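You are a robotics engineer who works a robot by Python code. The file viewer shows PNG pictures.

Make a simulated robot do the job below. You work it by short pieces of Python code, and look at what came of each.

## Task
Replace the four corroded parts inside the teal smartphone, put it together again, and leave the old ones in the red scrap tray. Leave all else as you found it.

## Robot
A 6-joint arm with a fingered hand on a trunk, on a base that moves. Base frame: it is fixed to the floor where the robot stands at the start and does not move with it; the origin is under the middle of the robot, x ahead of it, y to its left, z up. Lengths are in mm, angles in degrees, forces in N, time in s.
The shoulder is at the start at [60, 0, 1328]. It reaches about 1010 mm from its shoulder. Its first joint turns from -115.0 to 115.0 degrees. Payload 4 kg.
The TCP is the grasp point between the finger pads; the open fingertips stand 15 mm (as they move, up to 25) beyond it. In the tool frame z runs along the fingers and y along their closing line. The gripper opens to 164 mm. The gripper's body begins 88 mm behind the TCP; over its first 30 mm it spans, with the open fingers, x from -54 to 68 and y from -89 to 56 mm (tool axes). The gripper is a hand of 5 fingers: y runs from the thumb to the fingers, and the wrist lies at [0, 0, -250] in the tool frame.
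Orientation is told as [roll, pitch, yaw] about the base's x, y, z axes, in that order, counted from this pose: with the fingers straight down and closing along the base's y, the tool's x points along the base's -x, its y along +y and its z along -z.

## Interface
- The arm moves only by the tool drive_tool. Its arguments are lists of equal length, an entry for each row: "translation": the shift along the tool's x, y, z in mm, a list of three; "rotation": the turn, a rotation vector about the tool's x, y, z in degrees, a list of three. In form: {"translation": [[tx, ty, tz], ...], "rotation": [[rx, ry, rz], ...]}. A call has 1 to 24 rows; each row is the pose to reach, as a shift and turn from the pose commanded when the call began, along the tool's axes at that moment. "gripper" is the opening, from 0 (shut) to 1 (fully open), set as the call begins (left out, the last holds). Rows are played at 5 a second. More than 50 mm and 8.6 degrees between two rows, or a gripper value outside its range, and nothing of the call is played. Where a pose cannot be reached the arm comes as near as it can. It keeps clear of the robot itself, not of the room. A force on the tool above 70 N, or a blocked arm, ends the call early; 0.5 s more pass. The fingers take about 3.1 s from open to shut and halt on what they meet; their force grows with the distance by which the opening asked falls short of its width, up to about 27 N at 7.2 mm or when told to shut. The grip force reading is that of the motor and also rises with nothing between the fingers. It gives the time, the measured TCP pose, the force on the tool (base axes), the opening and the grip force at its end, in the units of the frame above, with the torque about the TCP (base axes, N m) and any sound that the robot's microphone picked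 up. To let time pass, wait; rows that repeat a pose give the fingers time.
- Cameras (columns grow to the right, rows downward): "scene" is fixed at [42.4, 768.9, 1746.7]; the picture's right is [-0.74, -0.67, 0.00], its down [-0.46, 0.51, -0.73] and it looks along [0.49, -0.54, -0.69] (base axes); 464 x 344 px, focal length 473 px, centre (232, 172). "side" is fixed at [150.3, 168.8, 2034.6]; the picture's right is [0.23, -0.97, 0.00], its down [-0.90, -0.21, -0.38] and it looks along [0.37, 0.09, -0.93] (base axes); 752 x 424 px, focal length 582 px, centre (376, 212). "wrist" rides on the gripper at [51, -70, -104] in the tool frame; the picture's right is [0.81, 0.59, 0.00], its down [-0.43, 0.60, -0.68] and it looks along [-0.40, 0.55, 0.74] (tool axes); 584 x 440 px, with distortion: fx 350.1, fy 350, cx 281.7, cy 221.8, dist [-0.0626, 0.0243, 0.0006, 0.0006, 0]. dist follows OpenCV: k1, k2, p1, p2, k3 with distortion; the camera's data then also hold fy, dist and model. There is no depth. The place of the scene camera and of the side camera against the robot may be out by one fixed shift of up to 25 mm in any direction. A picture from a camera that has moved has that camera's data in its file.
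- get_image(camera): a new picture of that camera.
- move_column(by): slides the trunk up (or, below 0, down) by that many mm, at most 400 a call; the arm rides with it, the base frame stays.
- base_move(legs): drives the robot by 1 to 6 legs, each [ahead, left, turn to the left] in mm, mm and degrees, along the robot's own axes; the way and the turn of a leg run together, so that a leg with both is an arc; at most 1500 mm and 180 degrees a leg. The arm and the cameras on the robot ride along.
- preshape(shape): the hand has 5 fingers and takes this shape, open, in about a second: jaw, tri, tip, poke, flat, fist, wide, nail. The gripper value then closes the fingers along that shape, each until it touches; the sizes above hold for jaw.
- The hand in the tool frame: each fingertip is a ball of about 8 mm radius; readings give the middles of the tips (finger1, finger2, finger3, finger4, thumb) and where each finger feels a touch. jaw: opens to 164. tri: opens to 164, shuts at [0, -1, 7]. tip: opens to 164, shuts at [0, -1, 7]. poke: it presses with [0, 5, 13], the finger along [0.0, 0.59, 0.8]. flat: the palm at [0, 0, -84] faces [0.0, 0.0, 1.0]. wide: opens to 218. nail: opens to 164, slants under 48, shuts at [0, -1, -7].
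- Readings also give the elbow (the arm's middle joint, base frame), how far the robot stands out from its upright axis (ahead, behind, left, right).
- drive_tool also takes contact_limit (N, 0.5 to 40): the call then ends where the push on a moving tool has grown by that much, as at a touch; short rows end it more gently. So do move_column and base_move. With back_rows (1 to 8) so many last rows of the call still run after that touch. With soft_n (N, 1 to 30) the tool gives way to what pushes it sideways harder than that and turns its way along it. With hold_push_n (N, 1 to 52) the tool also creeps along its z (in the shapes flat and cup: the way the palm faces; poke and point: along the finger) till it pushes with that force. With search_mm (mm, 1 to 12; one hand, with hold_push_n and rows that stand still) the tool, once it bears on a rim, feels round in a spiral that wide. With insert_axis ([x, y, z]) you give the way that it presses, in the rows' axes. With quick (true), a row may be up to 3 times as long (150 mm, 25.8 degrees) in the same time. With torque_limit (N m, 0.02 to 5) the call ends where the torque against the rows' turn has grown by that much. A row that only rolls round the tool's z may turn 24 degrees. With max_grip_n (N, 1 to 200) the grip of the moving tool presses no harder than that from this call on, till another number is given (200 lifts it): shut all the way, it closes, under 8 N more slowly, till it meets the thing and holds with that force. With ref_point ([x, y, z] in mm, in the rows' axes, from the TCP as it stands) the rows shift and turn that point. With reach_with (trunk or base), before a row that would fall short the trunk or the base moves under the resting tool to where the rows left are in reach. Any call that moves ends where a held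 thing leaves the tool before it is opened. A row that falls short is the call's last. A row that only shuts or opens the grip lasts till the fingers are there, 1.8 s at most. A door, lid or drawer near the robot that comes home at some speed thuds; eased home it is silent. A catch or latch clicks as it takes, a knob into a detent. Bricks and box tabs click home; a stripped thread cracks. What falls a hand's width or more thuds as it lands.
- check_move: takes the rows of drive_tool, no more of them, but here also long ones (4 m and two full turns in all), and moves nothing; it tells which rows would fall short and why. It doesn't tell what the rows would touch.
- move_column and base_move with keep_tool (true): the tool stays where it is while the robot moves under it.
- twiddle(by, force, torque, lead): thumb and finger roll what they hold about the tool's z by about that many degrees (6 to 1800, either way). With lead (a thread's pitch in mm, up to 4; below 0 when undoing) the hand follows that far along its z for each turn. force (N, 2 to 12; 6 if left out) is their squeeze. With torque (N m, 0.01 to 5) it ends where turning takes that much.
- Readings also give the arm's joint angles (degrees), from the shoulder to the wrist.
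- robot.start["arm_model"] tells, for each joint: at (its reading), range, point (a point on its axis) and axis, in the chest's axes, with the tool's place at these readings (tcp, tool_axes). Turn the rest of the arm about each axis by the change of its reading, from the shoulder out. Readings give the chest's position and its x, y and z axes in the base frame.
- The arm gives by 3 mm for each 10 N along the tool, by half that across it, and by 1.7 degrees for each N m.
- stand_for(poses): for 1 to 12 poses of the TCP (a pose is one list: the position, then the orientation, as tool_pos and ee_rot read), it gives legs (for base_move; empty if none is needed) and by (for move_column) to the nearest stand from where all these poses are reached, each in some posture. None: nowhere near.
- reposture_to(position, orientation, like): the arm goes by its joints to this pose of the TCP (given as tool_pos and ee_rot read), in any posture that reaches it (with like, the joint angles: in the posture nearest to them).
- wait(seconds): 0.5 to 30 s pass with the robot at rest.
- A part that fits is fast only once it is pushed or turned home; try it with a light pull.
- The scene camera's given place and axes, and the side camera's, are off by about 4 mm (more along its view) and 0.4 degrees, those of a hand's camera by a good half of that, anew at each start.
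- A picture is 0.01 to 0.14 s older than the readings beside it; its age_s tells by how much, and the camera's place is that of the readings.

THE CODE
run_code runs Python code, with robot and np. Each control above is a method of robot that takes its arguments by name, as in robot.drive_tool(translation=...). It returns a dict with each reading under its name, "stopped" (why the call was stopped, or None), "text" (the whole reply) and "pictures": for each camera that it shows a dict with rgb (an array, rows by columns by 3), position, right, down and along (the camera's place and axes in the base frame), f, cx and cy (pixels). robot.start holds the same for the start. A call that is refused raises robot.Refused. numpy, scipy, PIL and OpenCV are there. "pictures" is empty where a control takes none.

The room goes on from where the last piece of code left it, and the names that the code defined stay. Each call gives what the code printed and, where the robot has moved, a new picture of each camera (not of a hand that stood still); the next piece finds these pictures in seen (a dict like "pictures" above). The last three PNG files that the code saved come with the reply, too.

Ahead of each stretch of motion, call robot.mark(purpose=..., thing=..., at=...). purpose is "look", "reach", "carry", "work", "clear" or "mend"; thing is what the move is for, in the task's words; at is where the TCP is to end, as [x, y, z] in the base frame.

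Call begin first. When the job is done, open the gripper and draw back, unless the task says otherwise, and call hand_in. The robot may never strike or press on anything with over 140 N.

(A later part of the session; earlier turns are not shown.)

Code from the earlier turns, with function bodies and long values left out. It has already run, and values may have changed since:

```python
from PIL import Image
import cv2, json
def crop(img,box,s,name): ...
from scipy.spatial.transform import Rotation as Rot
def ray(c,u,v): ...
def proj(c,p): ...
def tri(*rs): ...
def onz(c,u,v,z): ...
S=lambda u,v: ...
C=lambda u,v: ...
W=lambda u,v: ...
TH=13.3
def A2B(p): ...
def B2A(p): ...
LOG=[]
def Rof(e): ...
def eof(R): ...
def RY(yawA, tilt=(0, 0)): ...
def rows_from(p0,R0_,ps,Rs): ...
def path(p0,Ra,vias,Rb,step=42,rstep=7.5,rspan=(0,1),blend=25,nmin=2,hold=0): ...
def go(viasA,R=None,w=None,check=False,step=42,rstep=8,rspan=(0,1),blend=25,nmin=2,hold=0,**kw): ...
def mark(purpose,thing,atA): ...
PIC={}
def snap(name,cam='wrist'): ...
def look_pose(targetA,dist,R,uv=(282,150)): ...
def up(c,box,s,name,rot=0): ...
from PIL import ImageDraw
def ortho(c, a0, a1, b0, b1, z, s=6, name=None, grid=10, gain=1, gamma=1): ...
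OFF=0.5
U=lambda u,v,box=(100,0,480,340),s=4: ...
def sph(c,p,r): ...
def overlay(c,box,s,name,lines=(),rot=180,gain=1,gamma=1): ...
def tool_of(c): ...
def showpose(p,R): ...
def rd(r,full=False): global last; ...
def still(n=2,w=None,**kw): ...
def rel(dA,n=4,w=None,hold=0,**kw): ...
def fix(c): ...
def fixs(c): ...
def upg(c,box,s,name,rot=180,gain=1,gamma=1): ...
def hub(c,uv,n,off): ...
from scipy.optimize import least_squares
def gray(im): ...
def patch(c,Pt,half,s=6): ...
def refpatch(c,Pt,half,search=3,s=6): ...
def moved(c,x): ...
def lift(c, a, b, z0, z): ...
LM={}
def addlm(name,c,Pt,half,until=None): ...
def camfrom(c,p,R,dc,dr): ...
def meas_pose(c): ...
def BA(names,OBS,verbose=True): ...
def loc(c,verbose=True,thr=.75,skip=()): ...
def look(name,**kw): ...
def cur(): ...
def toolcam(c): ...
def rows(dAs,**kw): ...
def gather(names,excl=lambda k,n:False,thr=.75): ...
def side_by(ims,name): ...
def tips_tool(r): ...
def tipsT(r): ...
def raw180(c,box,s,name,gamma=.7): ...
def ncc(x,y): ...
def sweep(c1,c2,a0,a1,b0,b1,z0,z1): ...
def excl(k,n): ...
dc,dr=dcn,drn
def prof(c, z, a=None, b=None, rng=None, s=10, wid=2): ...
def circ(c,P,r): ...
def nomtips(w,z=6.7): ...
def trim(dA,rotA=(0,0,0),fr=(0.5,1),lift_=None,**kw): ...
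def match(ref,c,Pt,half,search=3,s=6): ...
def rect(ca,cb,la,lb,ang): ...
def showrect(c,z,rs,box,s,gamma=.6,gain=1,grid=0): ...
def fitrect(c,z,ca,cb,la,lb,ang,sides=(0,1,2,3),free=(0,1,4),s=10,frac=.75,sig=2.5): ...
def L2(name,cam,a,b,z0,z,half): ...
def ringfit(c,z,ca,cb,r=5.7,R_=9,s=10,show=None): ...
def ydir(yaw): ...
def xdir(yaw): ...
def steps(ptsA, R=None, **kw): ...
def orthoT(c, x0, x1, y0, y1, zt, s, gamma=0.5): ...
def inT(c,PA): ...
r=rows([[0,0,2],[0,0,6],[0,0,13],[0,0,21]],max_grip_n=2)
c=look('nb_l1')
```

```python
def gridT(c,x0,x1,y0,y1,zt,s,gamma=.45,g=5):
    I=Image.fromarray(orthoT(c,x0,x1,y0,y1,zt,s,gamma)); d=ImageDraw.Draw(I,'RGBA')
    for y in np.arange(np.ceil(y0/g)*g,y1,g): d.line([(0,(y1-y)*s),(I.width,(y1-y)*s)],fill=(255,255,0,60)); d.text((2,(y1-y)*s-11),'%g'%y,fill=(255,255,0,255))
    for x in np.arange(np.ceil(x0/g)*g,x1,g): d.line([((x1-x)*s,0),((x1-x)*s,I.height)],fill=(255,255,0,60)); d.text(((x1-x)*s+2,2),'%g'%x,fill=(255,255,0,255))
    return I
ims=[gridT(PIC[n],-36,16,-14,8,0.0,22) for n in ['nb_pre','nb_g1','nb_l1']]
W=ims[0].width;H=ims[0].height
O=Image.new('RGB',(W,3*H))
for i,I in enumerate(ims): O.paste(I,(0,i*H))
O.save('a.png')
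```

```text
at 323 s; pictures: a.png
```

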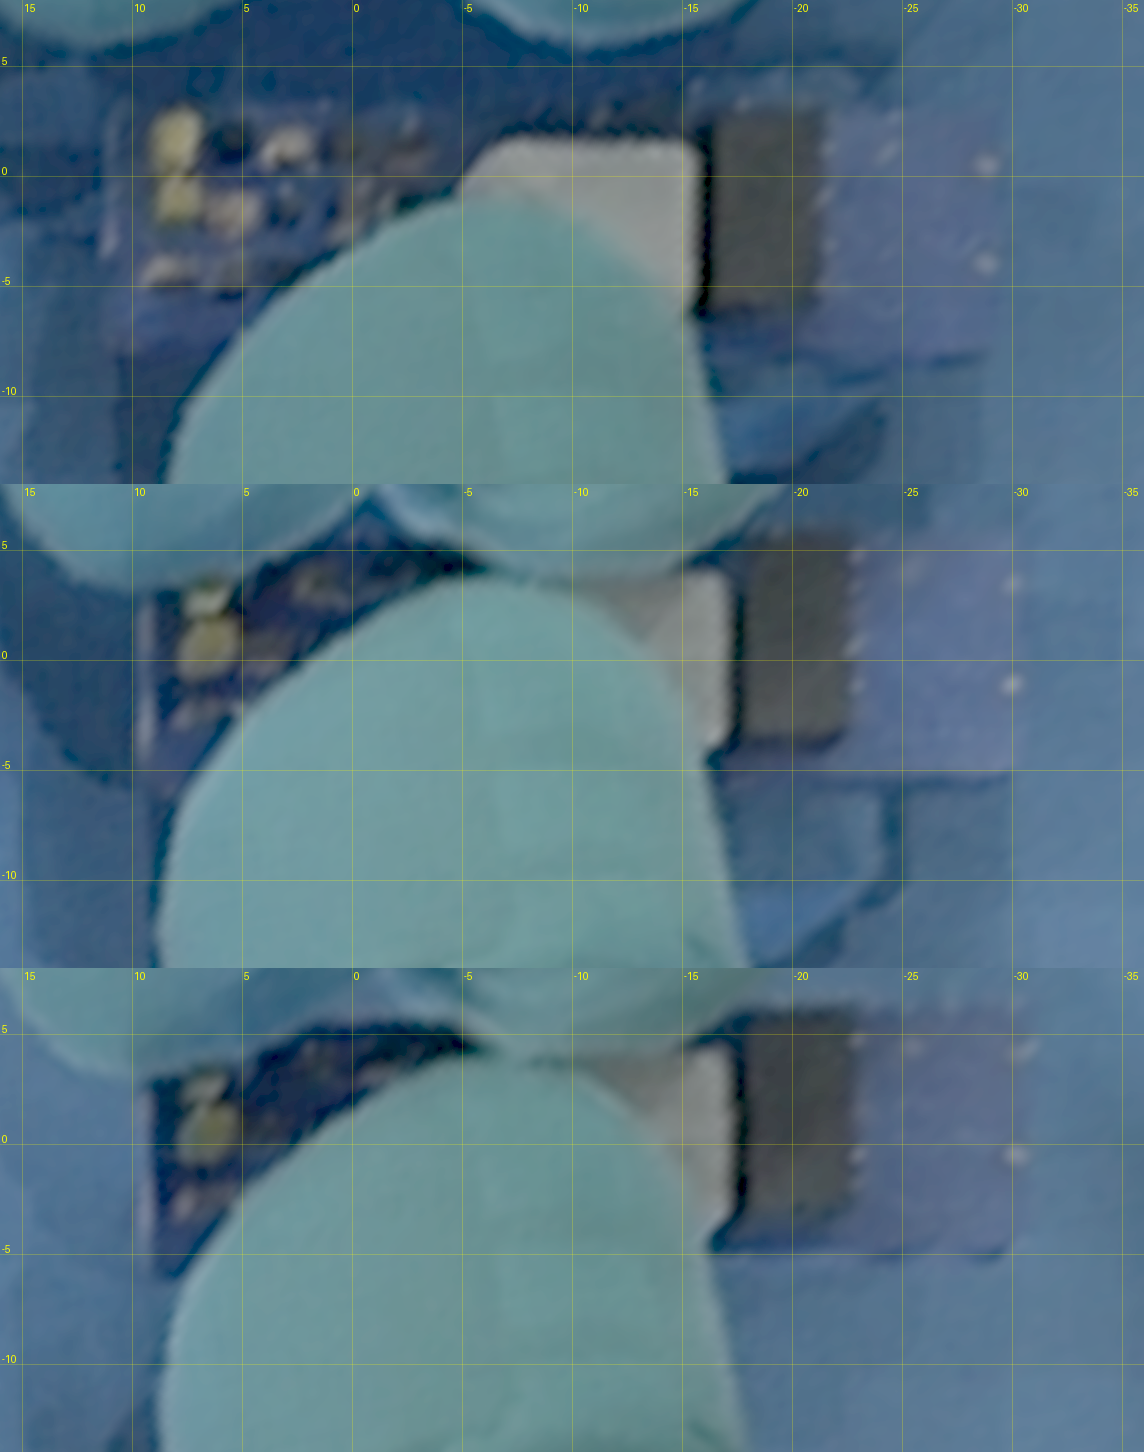

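```python
print(list(PIC.keys()))
for L in LOG:
    if L.get('shape')=='nail':
        p=B2A(L['tool_pos'])
        t=[l for l in L['text'].split('\n') if l.startswith(('touch','heard'))]
        if p[2]<866 and L['time']>200: print(L['time'],np.round(p,1),L['ee_rot'],'w',L['width'],'g',L['grasp_force'],np.round(B2A(L['force']),1),t)
```

```text
['w1', 'w0', 'card1', 'card2', 'ph1', 'ph2', 'cov_pre', 'cov_grip', 'cov_lift', 'cov_pre2', 'cov_grip2', 'cov_grip3', 'cov_grip4', 'cov_pull0', 'cov_pull1', 'cov_carry', 'cov_down', 'cov_rel', 'side_open', 'scene_open', 'pl1', 'pl2', 'pl3', 'pl4', 'pl5', 'pl6', 'pl7', 'scene2', '_', 'pl8', 'pl9', 'pl10', 'pl11', 'pl12', 'co1', 'co2', 'co3', 'co4', 'co5', 'co6', 'co7', 'co8', 'co9', 'co10', 'co11', 'co12', 'side3', 'co13', 'bp1', 'side4', 'bp2', 'bp3', 'bp4', 'scene5', 'bp5', 'scene6', 'bp6', 'bp7', 'bp8', 'bp9', 'bp10', 'side5', 'bp11', 'bp12', 'ba1', 'ba2', 'ba3', 'ba4', 'ba5', 'ba6', 'ba7', 'ba8', 'ba9', 'ba10', 'ba11', 'side6', 'scene7', 'ba12', 'ba13', 'sp1', 'side7', 'sp2', 'sp3', 'sp4', 'sp5', 'sp6', 'sp7', 'sp8', 'sp9', 'sp10', 'sp11', 'sp12', 'sp13', 'sp14', 'cb1', 'cb2', 'cb3', 'cb4', 'cb5', 'cb6', 'cm1', 'cm2', 'cm3', 'cm4', 'cm5', 'cm6', 'cm7', 'side8', 'nc1', 'nc2', 'nc3', 'nc4', 'nc5', 'nc6', 'nc7', 'nc8', 'nc9', 'nc10', 'nc11', 'nc12', 'nc13', 'nc14', 'nc15', 'nc16', 'nc17', 'nc18', 'nb1', 'nb2', 'nb3', 'nb_pre', 'nb_g1', 'nb_l1']
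235.5 [507.4  25.6 860.2] [0.0, -0.2, -78.5] w 9.2 g 0.0 [0.1 0.4 0.9] []
236.6 [507.4  25.7 860.4] [0.0, -0.2, -78.5] w 2.0 g 0.6 [ 0.9 -0.7  2.1] ['touch: [-, [3.1, 4.1, -2.6], -, -, [4.2, -5.1, 1.0]]']
237.5 [507.3  25.6 860.3] [0.0, -0.2, -78.5] w 2.2 g 4.1 [1.  0.1 2.2] ['touch: [-, [1.8, 5.0, -2.1], [-4.4, 3.9, -1.3], -, [3.3, -4.5, 1.4]]']
238.4 [507.3  25.7 860.2] [0.0, -0.2, -78.5] w 2.7 g 10.9 [-0.8 -0.4  1.1] ['touch: [-, [4.1, 4.1, -1.3], [-3.9, 3.2, -0.8], -, [3.2, -4.6, 0.0]]']
239.6 [508.   27.2 864.4] [-0.1, -0.2, -78.5] w 2.7 g 11.0 [-0.1  0.2 -0.4] ['touch: [-, [3.7, 4.4, -0.9], [-4.2, 4.4, -0.8], -, [-0.4, -3.9, 0.3]]', 'heard: pop']
246.3 [ 835.2 -154.6  863.7] [-0.2, 0.0, -56.6] w 2.6 g 2.6 [ 1.  -0.7  1. ] ['touch: [-, [2.8, 4.9, -1.9], [-2.6, 5.1, -3.0], -, [0.0, -10.0, -0.9]]']
300.2 [577.6 285.1 852.8] [0.3, 0.4, -129.3] w 19.2 g 0.0 [ 0.2  0.1 -1. ] []
301.4 [576.8 286.5 847.7] [0.0, -0.2, -129.1] w 19.0 g 0.1 [1.  0.1 1.3] []
302.5 [576.8 286.4 847.6] [0.0, -0.2, -129.1] w 10.4 g 1.0 [ 0.3  0.1 -1. ] ['touch: [-, [5.9, 6.0, -0.5], [-8.6, 5.6, -0.1], -, [-1.3, -6.7, -0.2]]']
307.5 [642.2  61.3 864.9] [0.2, -0.1, -76.4] w 11.3 g 2.2 [-0.9 -0.1 -0.5] ['touch: [-, [5.9, 5.7, 0.3], [-7.3, 5.5, -1.0], -, [-0.3, -8.5, -0.4]]']
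309.2 [641.6  59.6 863.5] [0.1, -0.2, -76.4] w 11.4 g 2.4 [0.1 0.8 0.6] ['touch: [-, [5.9, 5.8, -0.2], [-7.8, 5.8, -0.8], [-105.9, -35.5, 3.1], [-1.0, -8.3, -0.3]]']
313.5 [653.2  58.9 862.8] [0.1, -0.1, -76.4] w 17.1 g 0.0 [-0.3 -1.3  3.7] ['touch: [-, -, -, -, [-0.4, -15.6, -0.8]]', 'heard: snap']
318.2 [502.  152.4 854.3] [0.2, 0.2, -84.0] w 14.5 g 0.0 [-0.  -0.2 -0.4] []
320.6 [502.4 151.7 849.8] [0.2, 0.2, -84.0] w 15.4 g 0.0 [-0.6  0.9 -0.3] []
321.6 [502.7 151.2 850.1] [0.2, 0.2, -84.0] w 7.3 g 1.3 [-0.2  0.1  0.5] ['touch: [-, [4.8, 5.6, -3.4], [-5.4, 4.4, -2.1], -, [0.6, -7.5, -0.8]]']
at 323 s; pictures: none, as the robot has not moved
```

```python
home=rect(508.75,27.15,10.7,39.1,0)
ims=[]
for n in ['sp1','cb1','cb6','cm1','nc17','nb1']:
    c=PIC[n]
    if 'cam' not in c: continue
    print(n,showpose(c['p'],c['R']))
    ims.append(showrect(c['cam'],860.0,[home],(492,536,-5,75),9,gamma=.55,grid=10))
W,H=ims[0].size
O=Image.new('RGB',(2*W,3*H))
for i,I in enumerate(ims): O.paste(I,((i%2)*W,(i//2)*H))
O.save('a.png')
```

```text
sp1 A [539.8   24.62 890.85] rot [ -0.54  -0.15 -89.96]
cb1 A [513.09  24.78 890.31] rot [ -0.09  -0.08 -91.94]
cb6 A [ 827.96 -155.01  901.5 ] rot [ -0.12  -0.04 -69.88]
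cm1 A [683.65  21.54 897.05] rot [ -0.49  -0.04 -90.16]
nc17 A [640.55  59.83 867.35] rot [ -0.05   0.   -89.7 ]
nb1 A [504.73 143.06 882.43] rot [   0.01   -0.4  -100.37]
at 323 s; pictures: a.png
```

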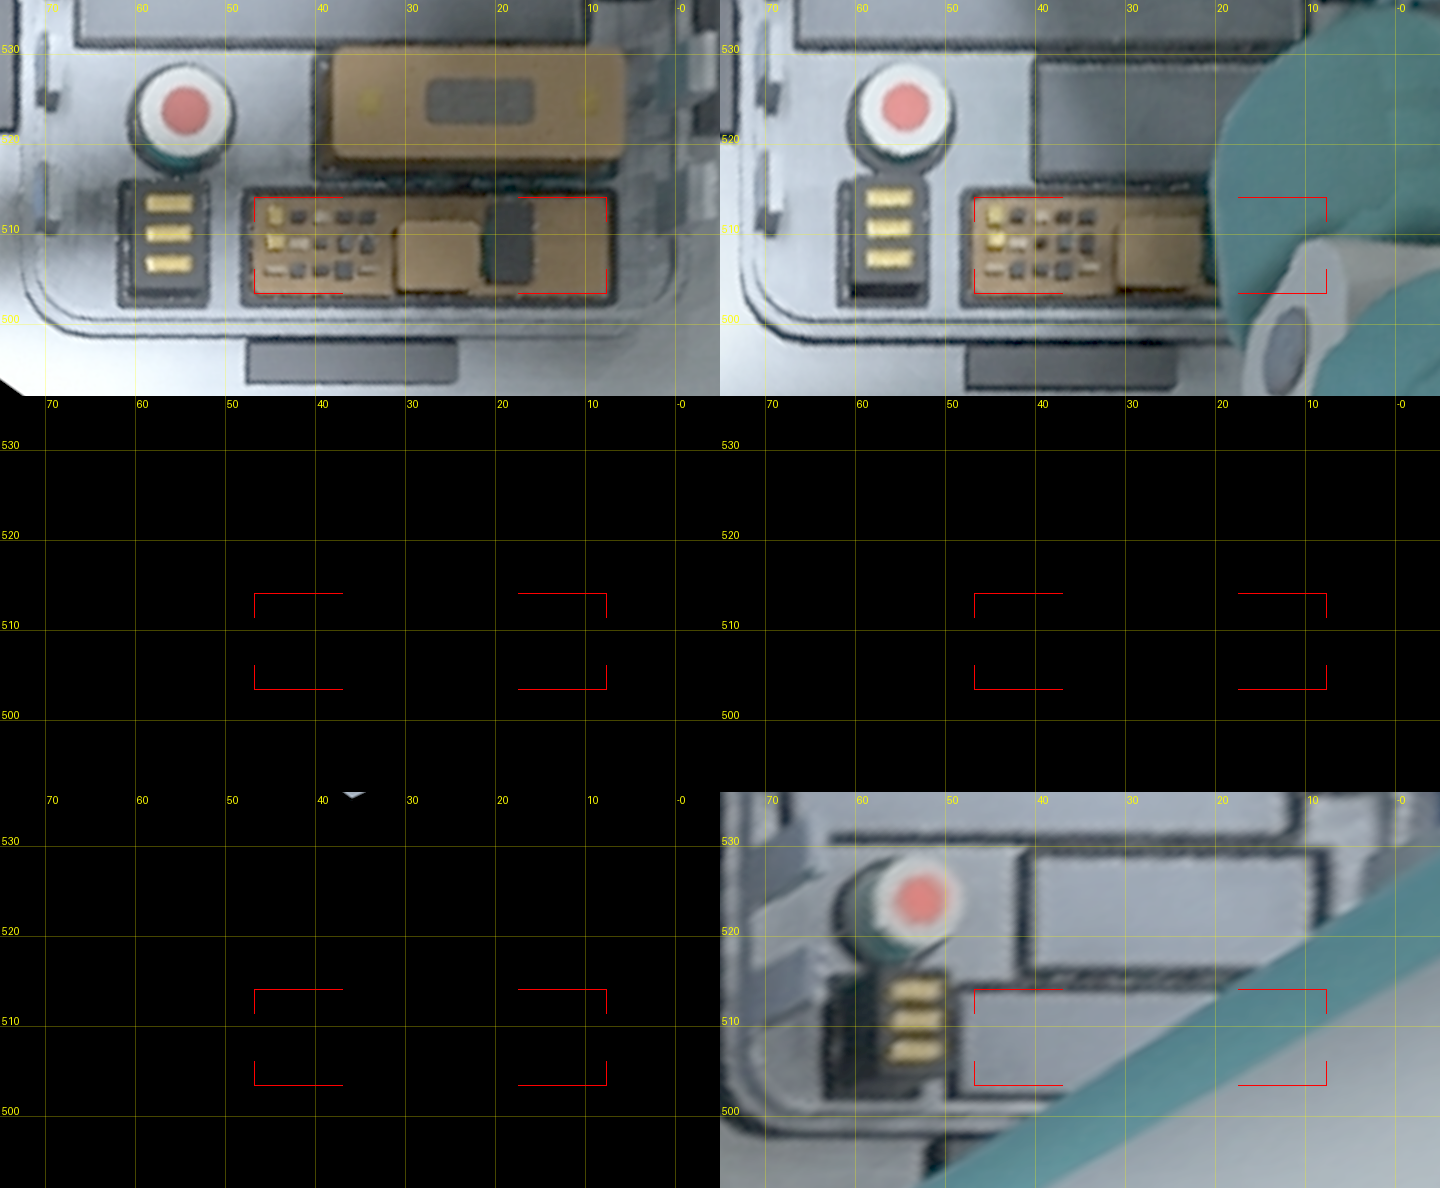

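```python
from scipy.ndimage import map_coordinates
def samp(img,uv): return np.stack([map_coordinates(img[...,j],[uv[:,1]-OFF,uv[:,0]-OFF],order=1) for j in range(3)],1)
def prep(c,sig=.6): return cv2.GaussianBlur(255*(c['rgb'].astype(np.float32)/255)**.5,(0,0),sig)
def patch(x0,x1,y0,y1,z,d=.2):
    xx,yy=np.meshgrid(np.arange(x0,x1,d),np.arange(y0,y1,d)); return np.stack([xx.ravel(),yy.ravel(),np.full(xx.size,z)],1)
def unz(c,P,z): # points seen on plane z=0 -> true plane z
    tc=toolcam(c); C=np.array(tc['position']); return C+(P-C)*((z-C[2])/(P[:,2:3]-C[2]))
c0=PIC['nb_pre']; I0=prep(c0)
pts=[(patch(4.5,10.3,-5.5,0.2,0),-0.5),(patch(-29.6,-22.5,-7.3,2.2,0),0),(patch(-22.8,-17.5,-7,2.2,0),-.9),(patch(-17.5,-14,-3.5,0.5,0),-1.5)]
Ps=[unz(c0,P,z) for P,z in pts]; T0=[samp(I0,proj(toolcam(c0),P)) for P in Ps]
def nz(v): v=v-v.mean(0); return (v/np.sqrt((v**2).sum())).ravel()
def fitb(c,x0,fix={},cen=np.array([-9.5,-2.5,0]),pri=None):
    I1=prep(c); tc=toolcam(c); fr=[i for i in range(6) if i not in fix]
    def full(y):
        x=np.array(x0,float); x[fr]=y
        for k,v in fix.items(): x[k]=v
        return x
    def res(y):
        x=full(y); R=Rot.from_rotvec(np.radians(x[3:])).as_matrix()
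        return np.concatenate([nz(samp(I1,proj(tc,(P-cen)@R.T+cen+x[:3])))-nz(t) for P,t in zip(Ps,T0)])
    s=least_squares(res,np.array(x0,float)[fr],diff_step=None,x_scale=np.array([.2,.2,.2,1,1,1])[fr]); return np.round(full(s.x),2),round(2*s.cost,4)
for n in ['nb_g1','nb_l1']:
    print(n)
    for h in [0,1,2,3,4]:
        print(h,fitb(PIC[n],[-1.35+.59*h,2.5-.67*h,-h,0,0,-2.5],{2:-h}), fitb(PIC[n],[-1.35+.59*h,2.5-.67*h,-h,0,0,-2.5],{2:-h,3:0,4:0}))
```

```text
nb_g1
0 (array([-1.36,  2.26,  0.  , -9.22,  0.09, -1.37]), np.float32(2.6008)) (array([-1.37,  2.22,  0.  ,  0.  ,  0.  , -1.39]), np.float32(2.7506))
1 (array([-0.76,  1.6 , -1.  , -9.11,  0.9 , -1.78]), np.float32(2.5982)) (array([-0.75,  1.54, -1.  ,  0.  ,  0.  , -1.47]), np.float32(2.7916))
2 (array([-0.17,  0.94, -2.  , -9.14,  1.76, -2.22]), np.float32(2.6038)) (array([-0.12,  0.81, -2.  ,  0.  ,  0.  , -1.38]), np.float32(2.8962))
3 (array([ 0.43,  0.28, -3.  , -9.35,  2.61, -2.67]), np.float32(2.6172)) (array([ 0.52,  0.06, -3.  ,  0.  ,  0.  , -1.13]), np.float32(3.0305))
4 (array([ 1.03, -0.37, -4.  , -9.4 ,  3.43, -3.09]), np.float32(2.6383)) (array([ 1.23, -0.59, -4.  ,  0.  ,  0.  , -1.01]), np.float32(3.1584))
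nb_l1
0 (array([-1.48,  2.54,  0.  , -8.91, -0.62, -2.39]), np.float32(2.667)) (array([-1.52,  2.46,  0.  ,  0.  ,  0.  , -2.71]), np.float32(2.8069))
1 (array([-0.89,  1.89, -1.  , -9.19,  0.26, -2.82]), np.float32(2.6685)) (array([-0.9 ,  1.79, -1.  ,  0.  ,  0.  , -2.76]), np.float32(2.7891))
2 (array([-0.29,  1.24, -2.  , -9.68,  1.14, -3.23]), np.float32(2.6786)) (array([-0.29,  1.12, -2.  ,  0.  ,  0.  , -2.87]), np.float32(2.8431))
3 (array([ 0.31,  0.59, -3.  , -9.95,  2.01, -3.64]), np.float32(2.6974)) (array([ 0.32,  0.43, -3.  ,  0.  ,  0.  , -2.93]), np.float32(2.9639))
4 (array([  0.9 ,  -0.07,  -4.  , -10.17,   2.86,  -4.07]), np.float32(2.7234)) (array([ 0.96, -0.26, -4.  ,  0.  ,  0.  , -2.99]), np.float32(3.1339))
at 323 s; pictures: none, as the robot has not moved
```

```python
c0=PIC['nb_pre']; cen0=inT(c0,[500.15,142.1,850.8]); print(cen0)
cenB=cen0+[-0.53,1.5,-1.6]; print(cenB)
yawB=-92.9
def tcp_for(home,cen,yaw): 
    return np.array(home,float)[:2]-np.array(xdir(yaw))[:2]*cen[0]-np.array(ydir(yaw))[:2]*cen[1]
tg=tcp_for([508.75,27.15],cenB,yawB); print(tg)
mark('carry','new charging board',[tg[0],tg[1],864.5])
r=go([[506,120,876],[509,52,876],[tg[0],tg[1],871],[tg[0],tg[1],865]],RY(yawB),step=16,blend=10,rspan=(0,.7))
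c=look('nb_c1')
gridT(c,-36,16,-14,12,-1.6,22).save('a.png')
showrect(c['cam'],858.8,[home],(492,536,-5,75),14,gamma=.55,grid=10).save('b.png')
```

```text
[-9.78 -1.92 -0.21]
[-10.31  -0.42  -1.81]
[509.69  37.42]
Traceback (most recent call last):
  File "code38", line 22, in look
    def look(name,**kw): return loc(snap(name),**kw)
                                ~~~^^^^^^^^^^^^^^^^^
  File "code38", line 11, in loc
    m=match(L['ref'],cam,L['P'],L['half'],search=3 if it==0 else 1.5)
  File "code160", line 5, in match
    return _match0(ref,c,Pt,half,search,s)
  File "code35", line 9, in match
    big=patch(c,Pt,half+search,s); r=cv2.matchTemplate(big,ref,cv2.TM_CCOEFF_NORMED)
TypeError: patch() missing 1 required positional argument: 'z'
at 323 s; pictures: none, as the robot has not moved
```

```python
def patch(c,Pt,half,s=6): return gray(ortho(c,Pt[0]-half,Pt[0]+half,Pt[1]-half,Pt[1]+half,Pt[2],s))
# check no other global used by helpers got clobbered
print(OFF,dc,dr,TH)
print(showpose(*cur()))
mark('carry','new charging board',[tg[0],tg[1],865])
r=go([[506,120,876],[509,52,876],[tg[0],tg[1],871],[tg[0],tg[1],865]],RY(yawB),step=16,blend=10,rspan=(0,.7))
c=look('nb_c1')
gridT(c,-36,16,-14,12,-1.6,22).save('a.png')
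showrect(c['cam'],858.8,[home],(492,536,-5,75),14,gamma=.55,grid=10).save('b.png')
```

```text
0.5 [ 3.48 -1.83 -4.79] [ 0.09 -0.01  0.  ] 13.3
A [504.24 150.72 871.29] rot [  0.25   0.17 -97.33]
t 325.3 A [509.04  38.29 864.98] rot [ -0.2    0.04 -93.12] read [508.44  38.26 864.2 ] F [0.56 0.18 0.5 ] M [-0.02 -0.01 -0.02] w 7.1 g 2.3 ['touch: [-, -, [-4.7, 6.4, -3.6], -, [-0.8, -7.2, -0.6]]']
LOC A [509.04  38.29 864.99] rot [ -0.2    0.04 -93.12] corr [0.28 0.47 0.29] n 7 rms px 0.29 ['scNL', 'gold', 'scNL9', 'clampNL1', 'clampNL2', 'jack', 'ant0']
at 325 s; pictures: scene, wrist, side, a.png, b.png
```

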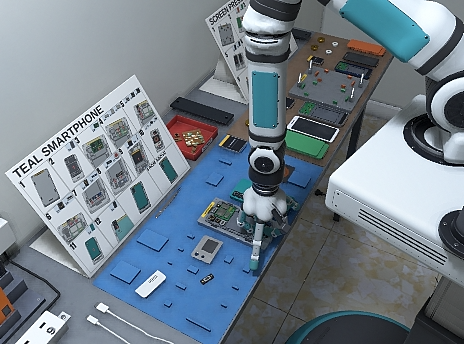

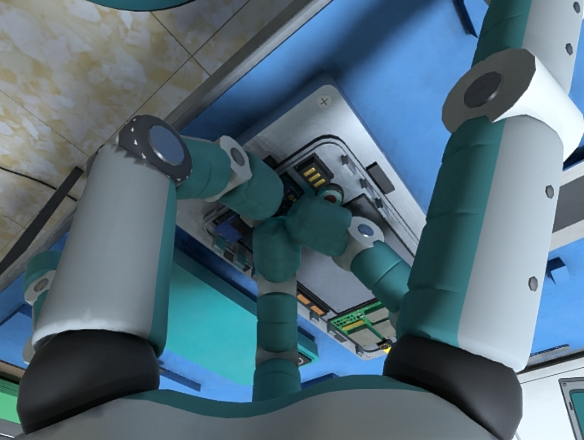

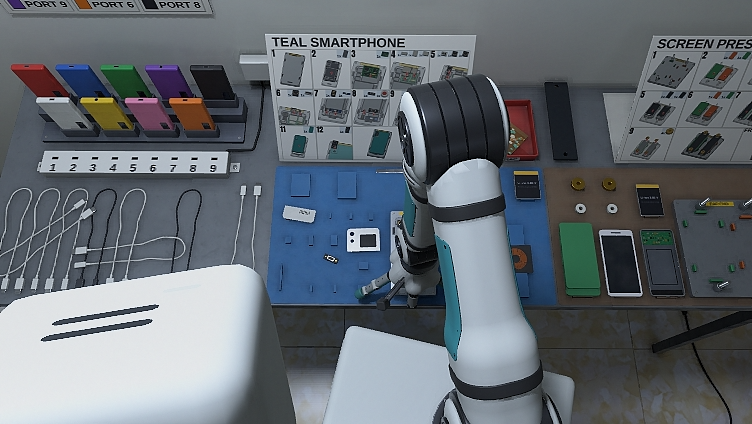

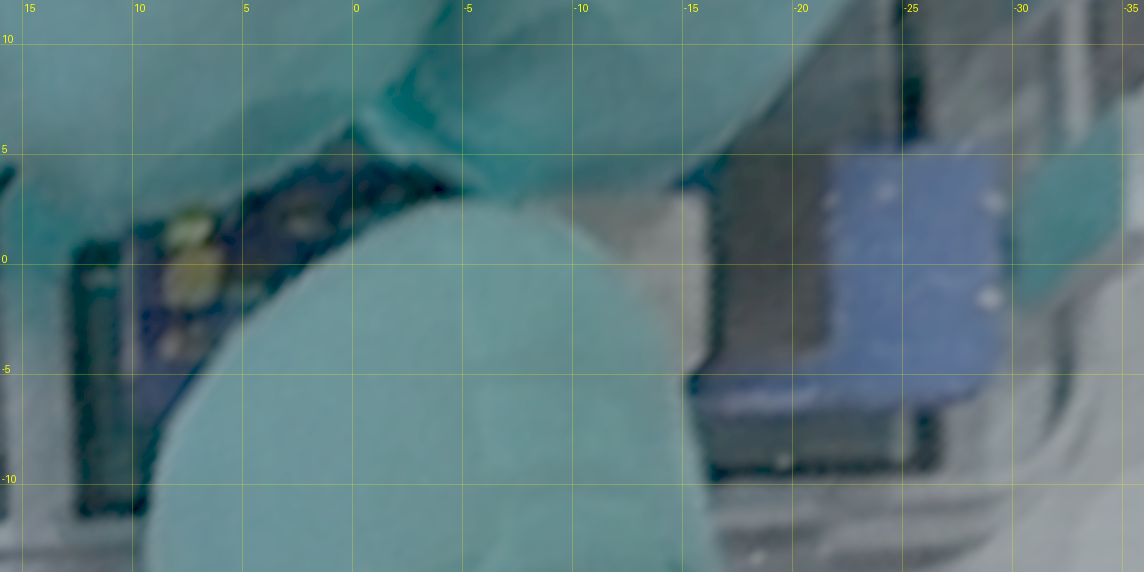

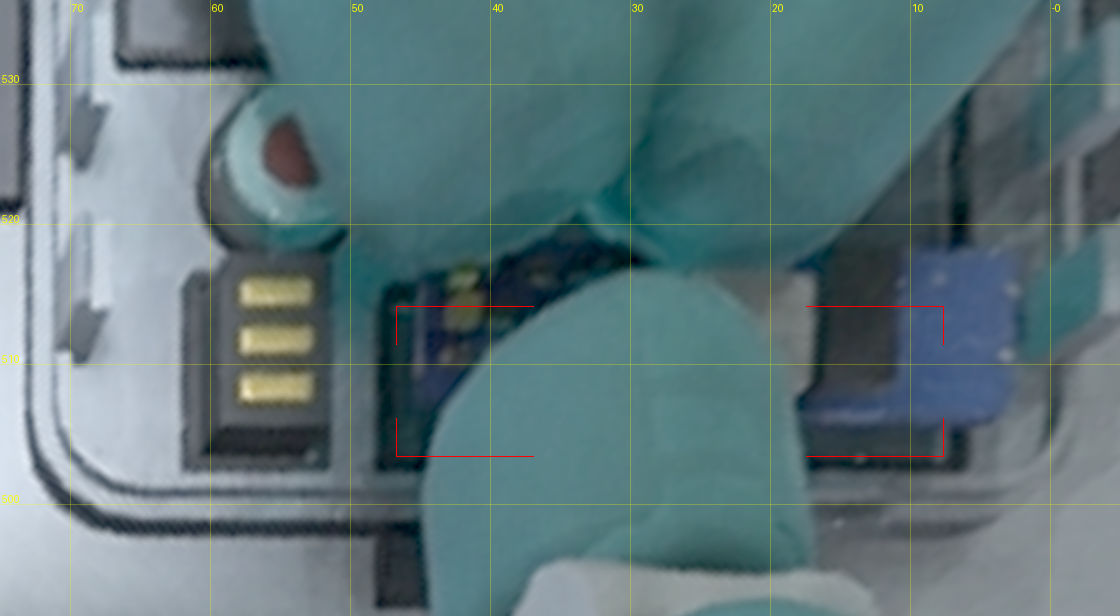

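```python
def boardpose(c,h):
    x,e=fitb(c,[-1.35+.59*h,2.5-.67*h,-h,-9,0,-2.5],{2:-h}); R=Rot.from_rotvec(np.radians(x[3:])).as_matrix(); cen=np.array([-9.5,-2.5,0])
    q0=np.array([inT(PIC['nb_pre'],[a,b,850.8]) for a,b in rect(500.15,142.1,10.7,39.1,-7.5)]); q=(q0-cen)@R.T+cen+x[:3]
    Wq=np.array([B2A(c['p']+c['R']@v) for v in q]); return x,e,q,Wq
for h in [1,1.6,2.2]:
    x,e,q,Wq=boardpose(PIC['nb_c1'],h); print(h,x,e);print(np.round(q,2).tolist());print(np.round(Wq,2).tolist(),Wq.mean(0))
x,e,q,Wq=boardpose(PIC['nb_c1'],1.6)
I=raw180(PIC['nb_c1'],(260,160,380,270),10,None,gamma=.5); d=ImageDraw.Draw(I)
uv=proj(PIC['nb_c1']['cam'],A2B(Wq)); P=[((584-u-260)*10,(440-v-160)*10) for u,v in uv]; d.line(P+[P[0]],fill=(255,0,0)); I.save('a.png')
# also check the model outline on the pad
I=raw180(PIC['nb_pre'],(260,160,380,270),10,None,gamma=.5); d=ImageDraw.Draw(I)
uv=proj(PIC['nb_pre']['cam'],A2B([[a,b,850.8] for a,b in rect(500.15,142.1,10.7,39.1,-7.5)])); P=[((584-u-260)*10,(440-v-160)*10) for u,v in uv]; d.line(P+[P[0]],fill=(255,0,0)); I.save('b.png')
```

```text
1 [-0.83  1.85 -1.   -6.28  1.66 -3.53] 3.1709
[[9.24, 4.07, -2.27], [-29.79, 6.4, -1.39], [-30.39, -4.22, -0.25], [8.63, -6.56, -1.13]]
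[[513.61, 47.29, 867.25], [513.81, 8.2, 866.33], [503.16, 8.17, 865.23], [502.96, 47.26, 866.15]] [508.39  27.73 866.24]
1.6 [-0.47  1.45 -1.6  -6.42  2.09 -3.74] 3.1683
[[9.6, 3.58, -3.02], [-29.4, 6.08, -1.86], [-30.04, -4.54, -0.7], [8.96, -7.03, -1.86]]
[[513.15, 47.68, 868.0], [513.51, 8.6, 866.81], [502.87, 8.54, 865.68], [502.51, 47.62, 866.88]] [508.01  28.11 866.84]
2.2 [-0.12  1.06 -2.2  -6.55  2.52 -3.92] 3.1683
[[9.96, 3.12, -3.78], [-29.03, 5.75, -2.34], [-29.7, -4.86, -1.14], [9.29, -7.49, -2.58]]
[[512.71, 48.06, 868.76], [513.21, 8.99, 867.28], [502.57, 8.9, 866.12], [502.07, 47.97, 867.6]] [507.64  28.48 867.44]
at 325 s; pictures: a.png, b.png
```

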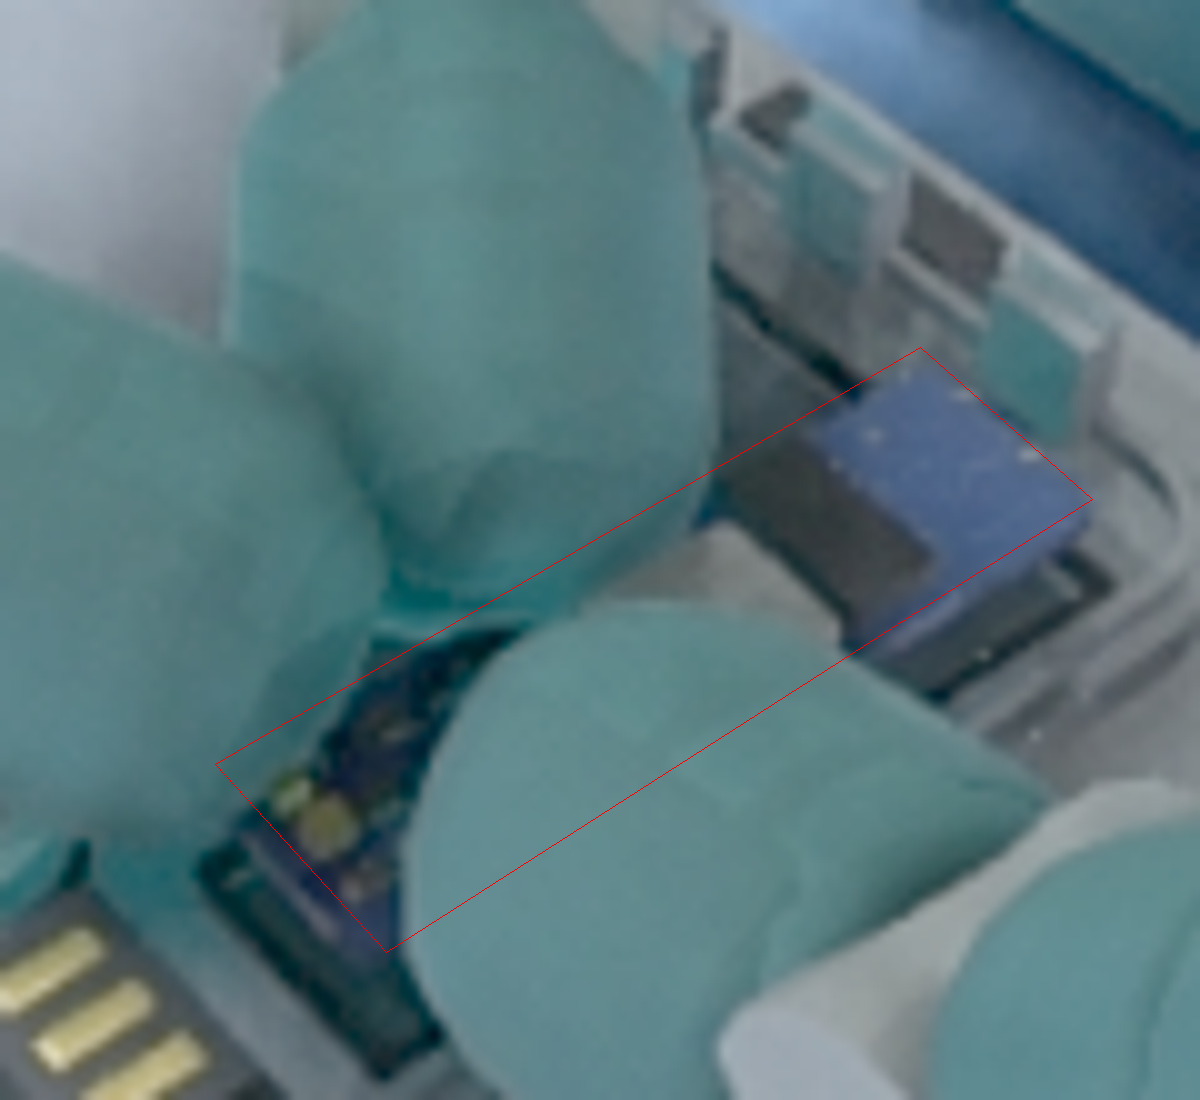

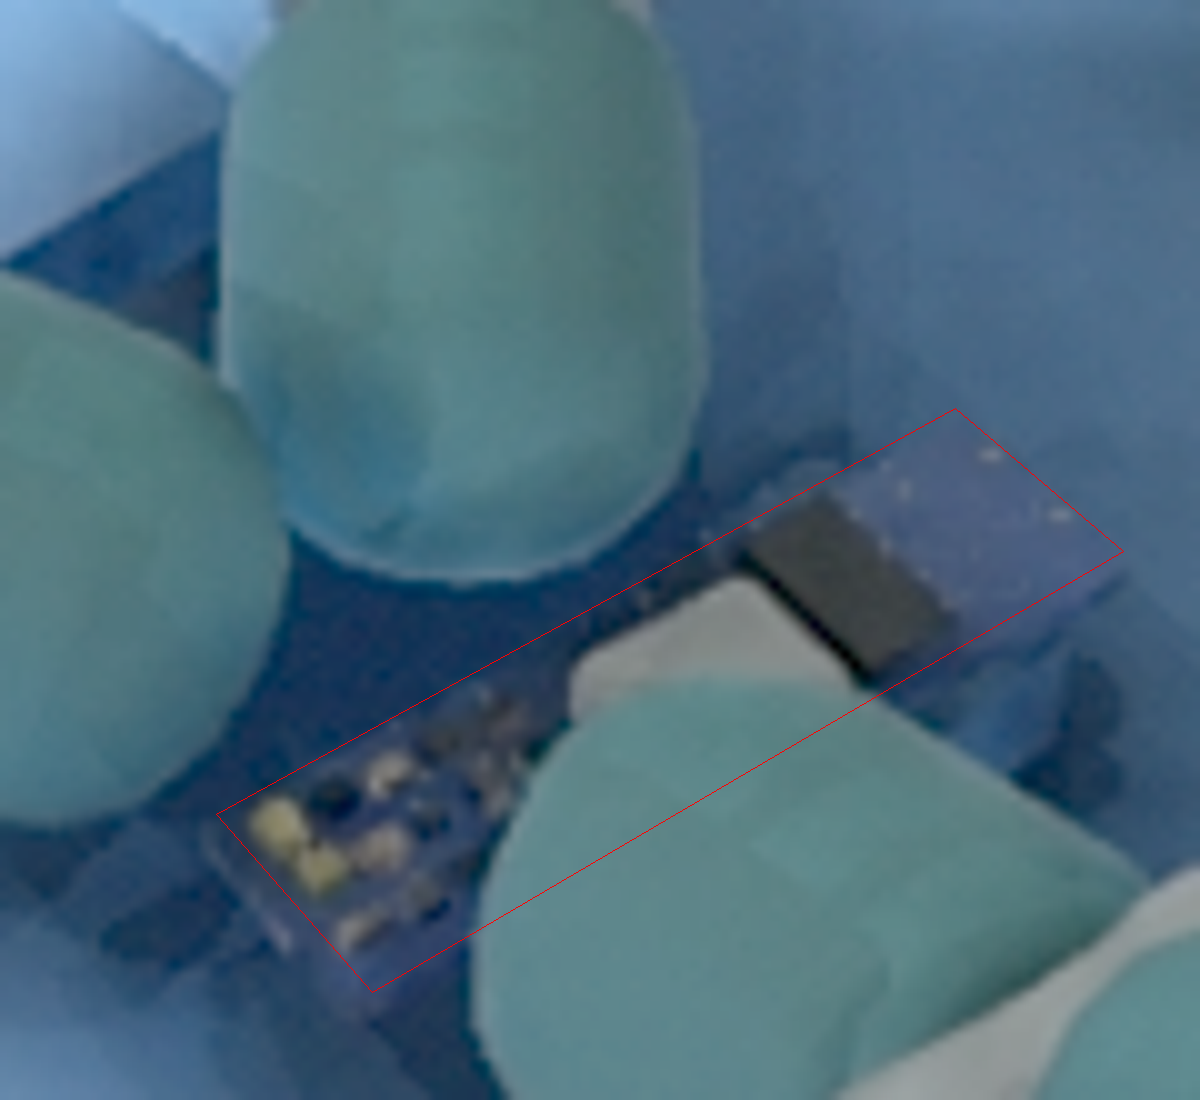

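```python
mark('carry','new charging board',[509.7,37.4,861.2])
r=trim([0.7,-0.9,-3.7],(0,0,-0.4),fr=(0.6,1),contact_limit=3)
c=look('nb_c2')
for h in [1,1.6]:
    x,e,q,Wq=boardpose(c,h); print(h,x,e);print(np.round(Wq,2).tolist(),Wq.mean(0))
showrect(c['cam'],862.6,[home],(492,536,-5,75),14,gamma=.55,grid=10).save('b.png')
```

```text
t 326.1 A [509.17  37.43 861.51] rot [ -0.34  -0.13 -93.64] read [509.18  35.31 860.4 ] F [-0.3   0.48 -1.  ] M [-0.   -0.01  0.  ] w 7.1 g 2.3 ['touch: [-, -, [-4.7, 5.9, -3.2], -, [-0.6, -7.0, -0.6]]']
LOC A [509.21  37.44 861.48] rot [ -0.35  -0.13 -93.62] corr [0.42 0.89 0.73] n 9 rms px 0.30 ['scNL', 'shB', 'gold', 'scNL9', 'clampNL1', 'clampNL2', 'jack', 'ant0', 'ant1']
1 [-0.86  1.95 -1.   -6.97  1.49 -3.29] 3.2095
[[514.04, 46.35, 863.71], [513.73, 7.26, 863.03], [503.1, 7.36, 861.83], [503.4, 46.45, 862.51]] [508.57  26.86 862.77]
1.6 [-0.5   1.56 -1.6  -7.11  1.95 -3.51] 3.2114
[[513.59, 46.75, 864.48], [513.45, 7.66, 863.49], [502.82, 7.73, 862.26], [502.96, 46.82, 863.25]] [508.21  27.24 863.37]
at 326 s; pictures: scene, wrist, side, b.png
```

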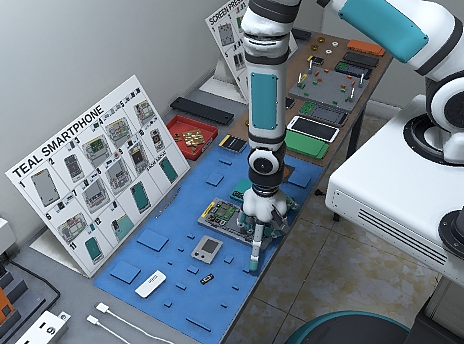

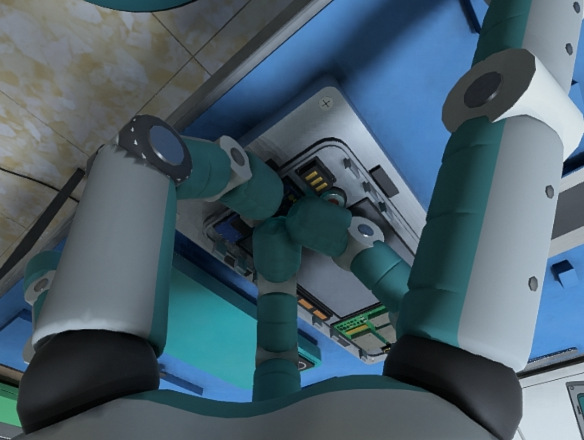

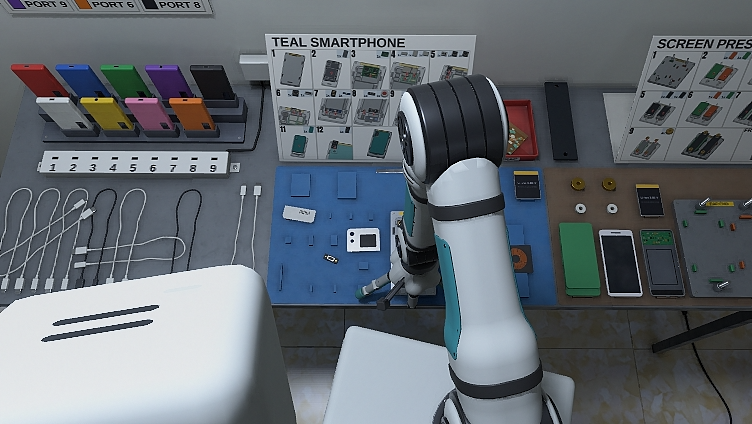

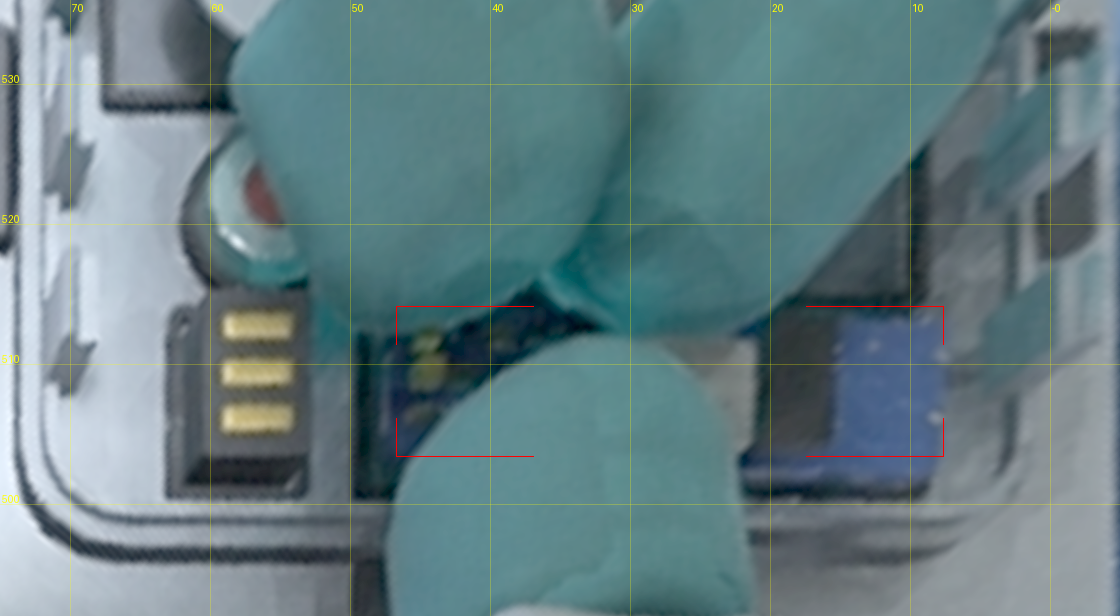

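```python
mark('carry','new charging board',[509.7,37.4,859.7])
r=rows([[0.45,0.1,-0.7],[0.5,0.1,-1.3],[0.5,0.1,-1.9]],contact_limit=2)
c=look('nb_c3')
for h in [1,1.6]:
    x,e,q,Wq=boardpose(c,h); print(h,x,e);print(np.round(Wq,2).tolist(),Wq.mean(0))
showrect(c['cam'],861.3,[home],(492,536,-5,75),14,gamma=.55,grid=10).save('b.png')
```

```text
t 327.1 A [510.18  37.   859.33] rot [ -0.36  -0.1  -93.61] read [508.69  37.58 858.  ] F [-0.69 -0.76  1.8 ] M [-0.04 -0.02 -0.02] w 7.5 g 2.2 ['touch: [-, [8.4, 6.9, -3.4], [-4.3, 6.2, -3.1], -, [-1.2, -7.4, -1.2]]']
LOC A [510.18  37.   859.33] rot [ -0.36  -0.1  -93.6 ] corr [0.94 0.09 0.67] n 8 rms px 0.30 ['scNL', 'shB', 'gold', 'scNL9', 'clampNL1', 'clampNL2', 'jack', 'ant0']
1 [-0.83  1.86 -1.   -8.96  2.65 -3.21] 3.2224
[[514.88, 45.91, 862.14], [514.59, 6.83, 860.68], [504.01, 6.97, 859.11], [504.29, 46.04, 860.57]] [509.44  26.44 860.63]
1.6 [-0.47  1.45 -1.6  -9.4   3.13 -3.41] 3.2086
[[514.4, 46.3, 862.94], [514.29, 7.24, 861.18], [503.72, 7.35, 859.52], [503.83, 46.41, 861.29]] [509.06  26.82 861.23]
at 327 s; pictures: scene, wrist, side, b.png
```

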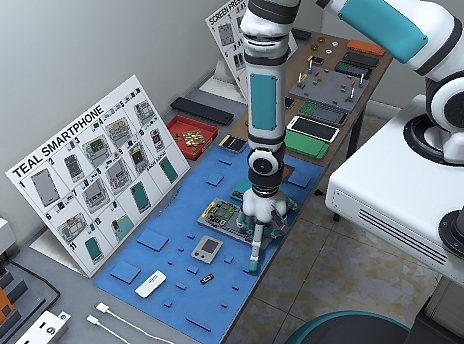

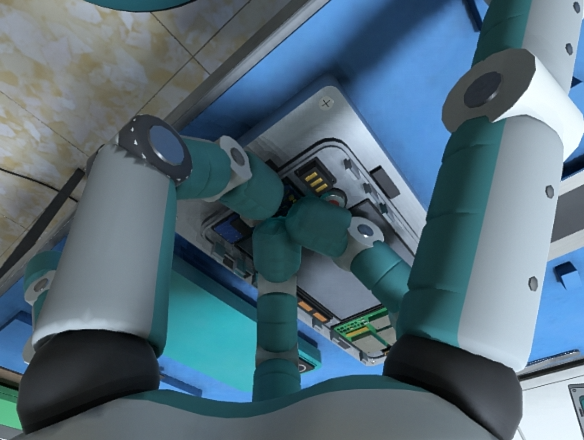

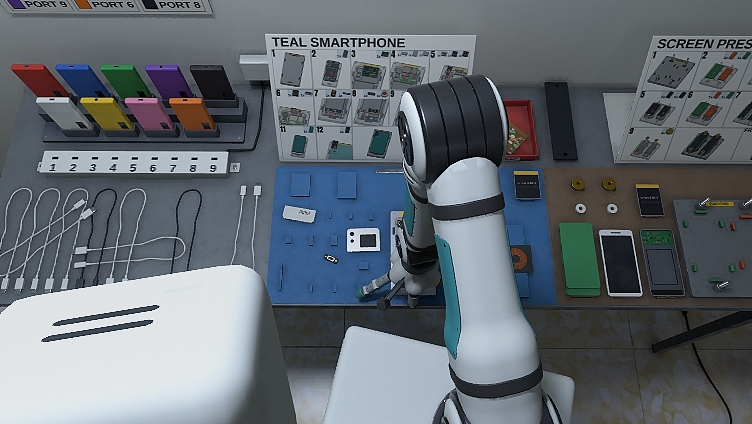

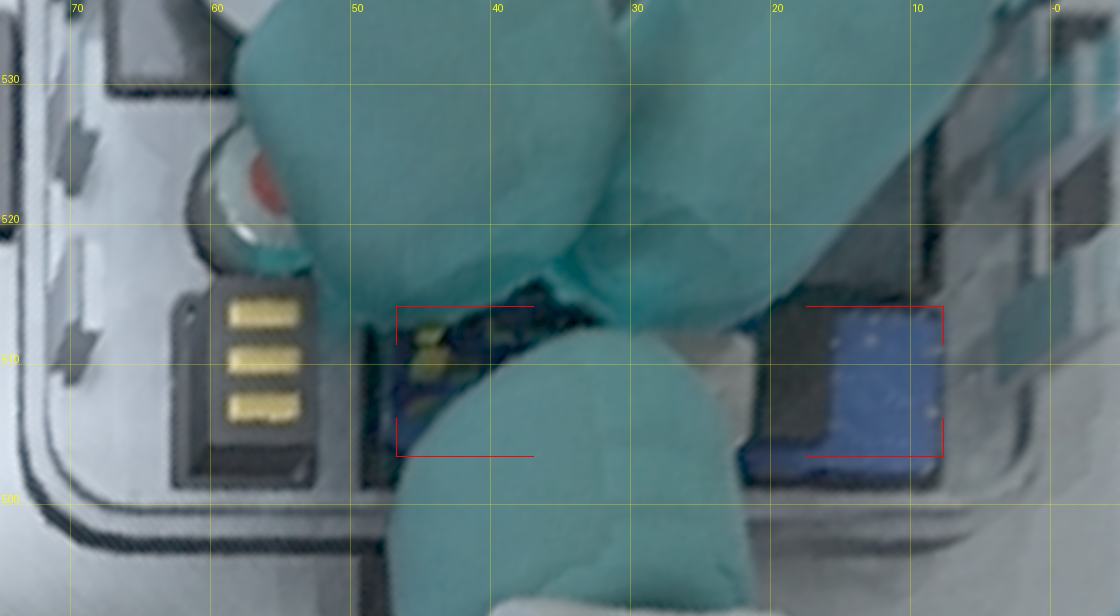

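```python
mark('clear','new charging board',[510.2,37,865])
r=rows([[0,0,0.2],[0,0,0.3]],w=14)
c=look('nb_c4')
ims=[showrect(c['cam'],861.0,[home],(492,536,-5,75),14,gamma=.55,grid=10)]
ims[0].save('b.png')
```

```text
t 328.5 A [509.76  36.86 859.37] rot [ -0.35  -0.1  -93.68] read [508.35  37.46 857.9 ] F [-0.8  -0.33  0.9 ] M [ 0.04 -0.01 -0.03] w 13.8 g 0.0 ['touch: [-, [14.1, 10.9, -2.1], -, -, -]']
LOC A [509.76  36.86 859.36] rot [ -0.35  -0.1  -93.68] corr [0.81 0.09 0.81] n 8 rms px 0.26 ['scNL', 'gold', 'scNL9', 'clampNL1', 'clampNL2', 'jack', 'ant0', 'ant1']
at 329 s; pictures: scene, wrist, side, b.png
```

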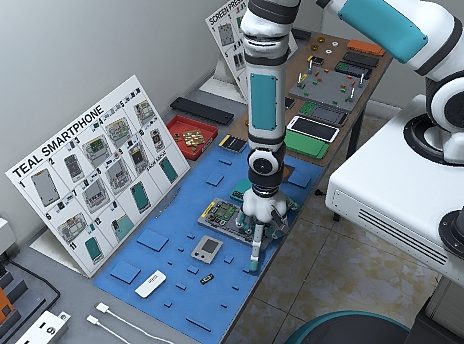

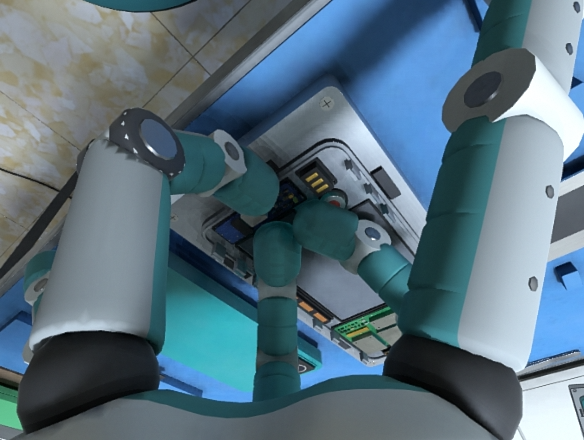

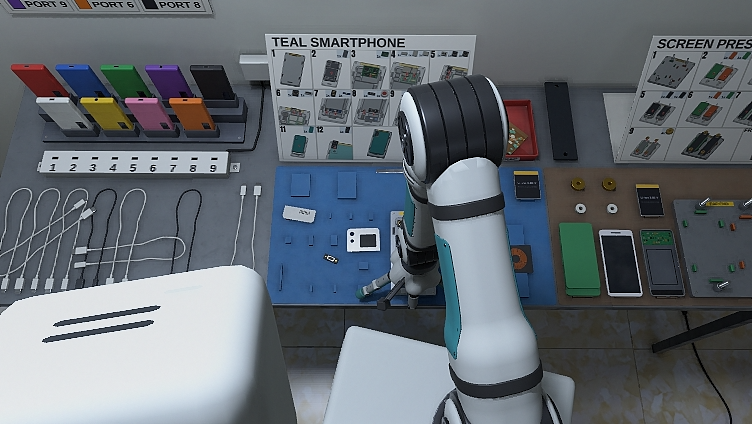

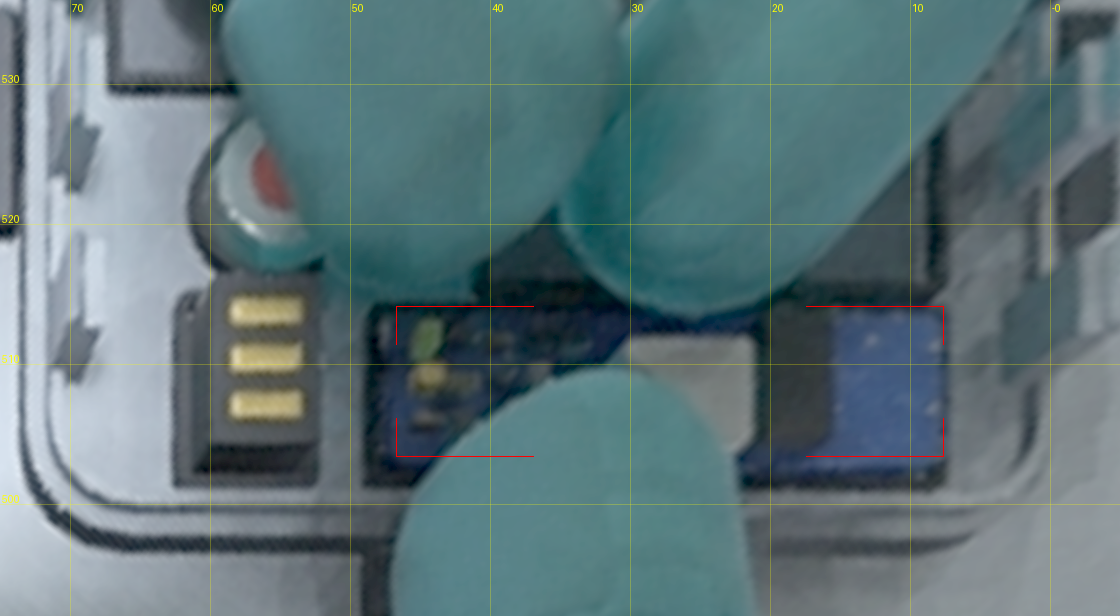

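```python
mark('reach','new charging board',[518.9,26.4,866])
r=steps([[509.8,36.8,862.5],[510.2,36.3,866],[514.5,31.5,867.5],[518.6,26.7,867],[518.9,26.4,866]])
c=look('nb_p0')
showrect(c['cam'],861.0,[home],(492,536,-5,75),14,gamma=.55,grid=10).save('b.png')
```

```text
t 329.9 A [518.63  26.78 865.91] rot [ -0.32  -0.13 -93.64] read [518.18  27.32 865.3 ] F [ 0.02  0.51 -0.1 ] M [-0.02  0.    0.02] w 14.1 g 0.1 []
LOC A [518.62  26.78 865.92] rot [ -0.32  -0.13 -93.64] corr [ 0.61 -0.14  0.79] n 9 rms px 0.24 ['scNL', 'gold', 'scNL9', 'clampNL1', 'clampNL2', 'motor', 'jack', 'ant0', 'ant1']
at 330 s; pictures: scene, wrist, side, b.png
```

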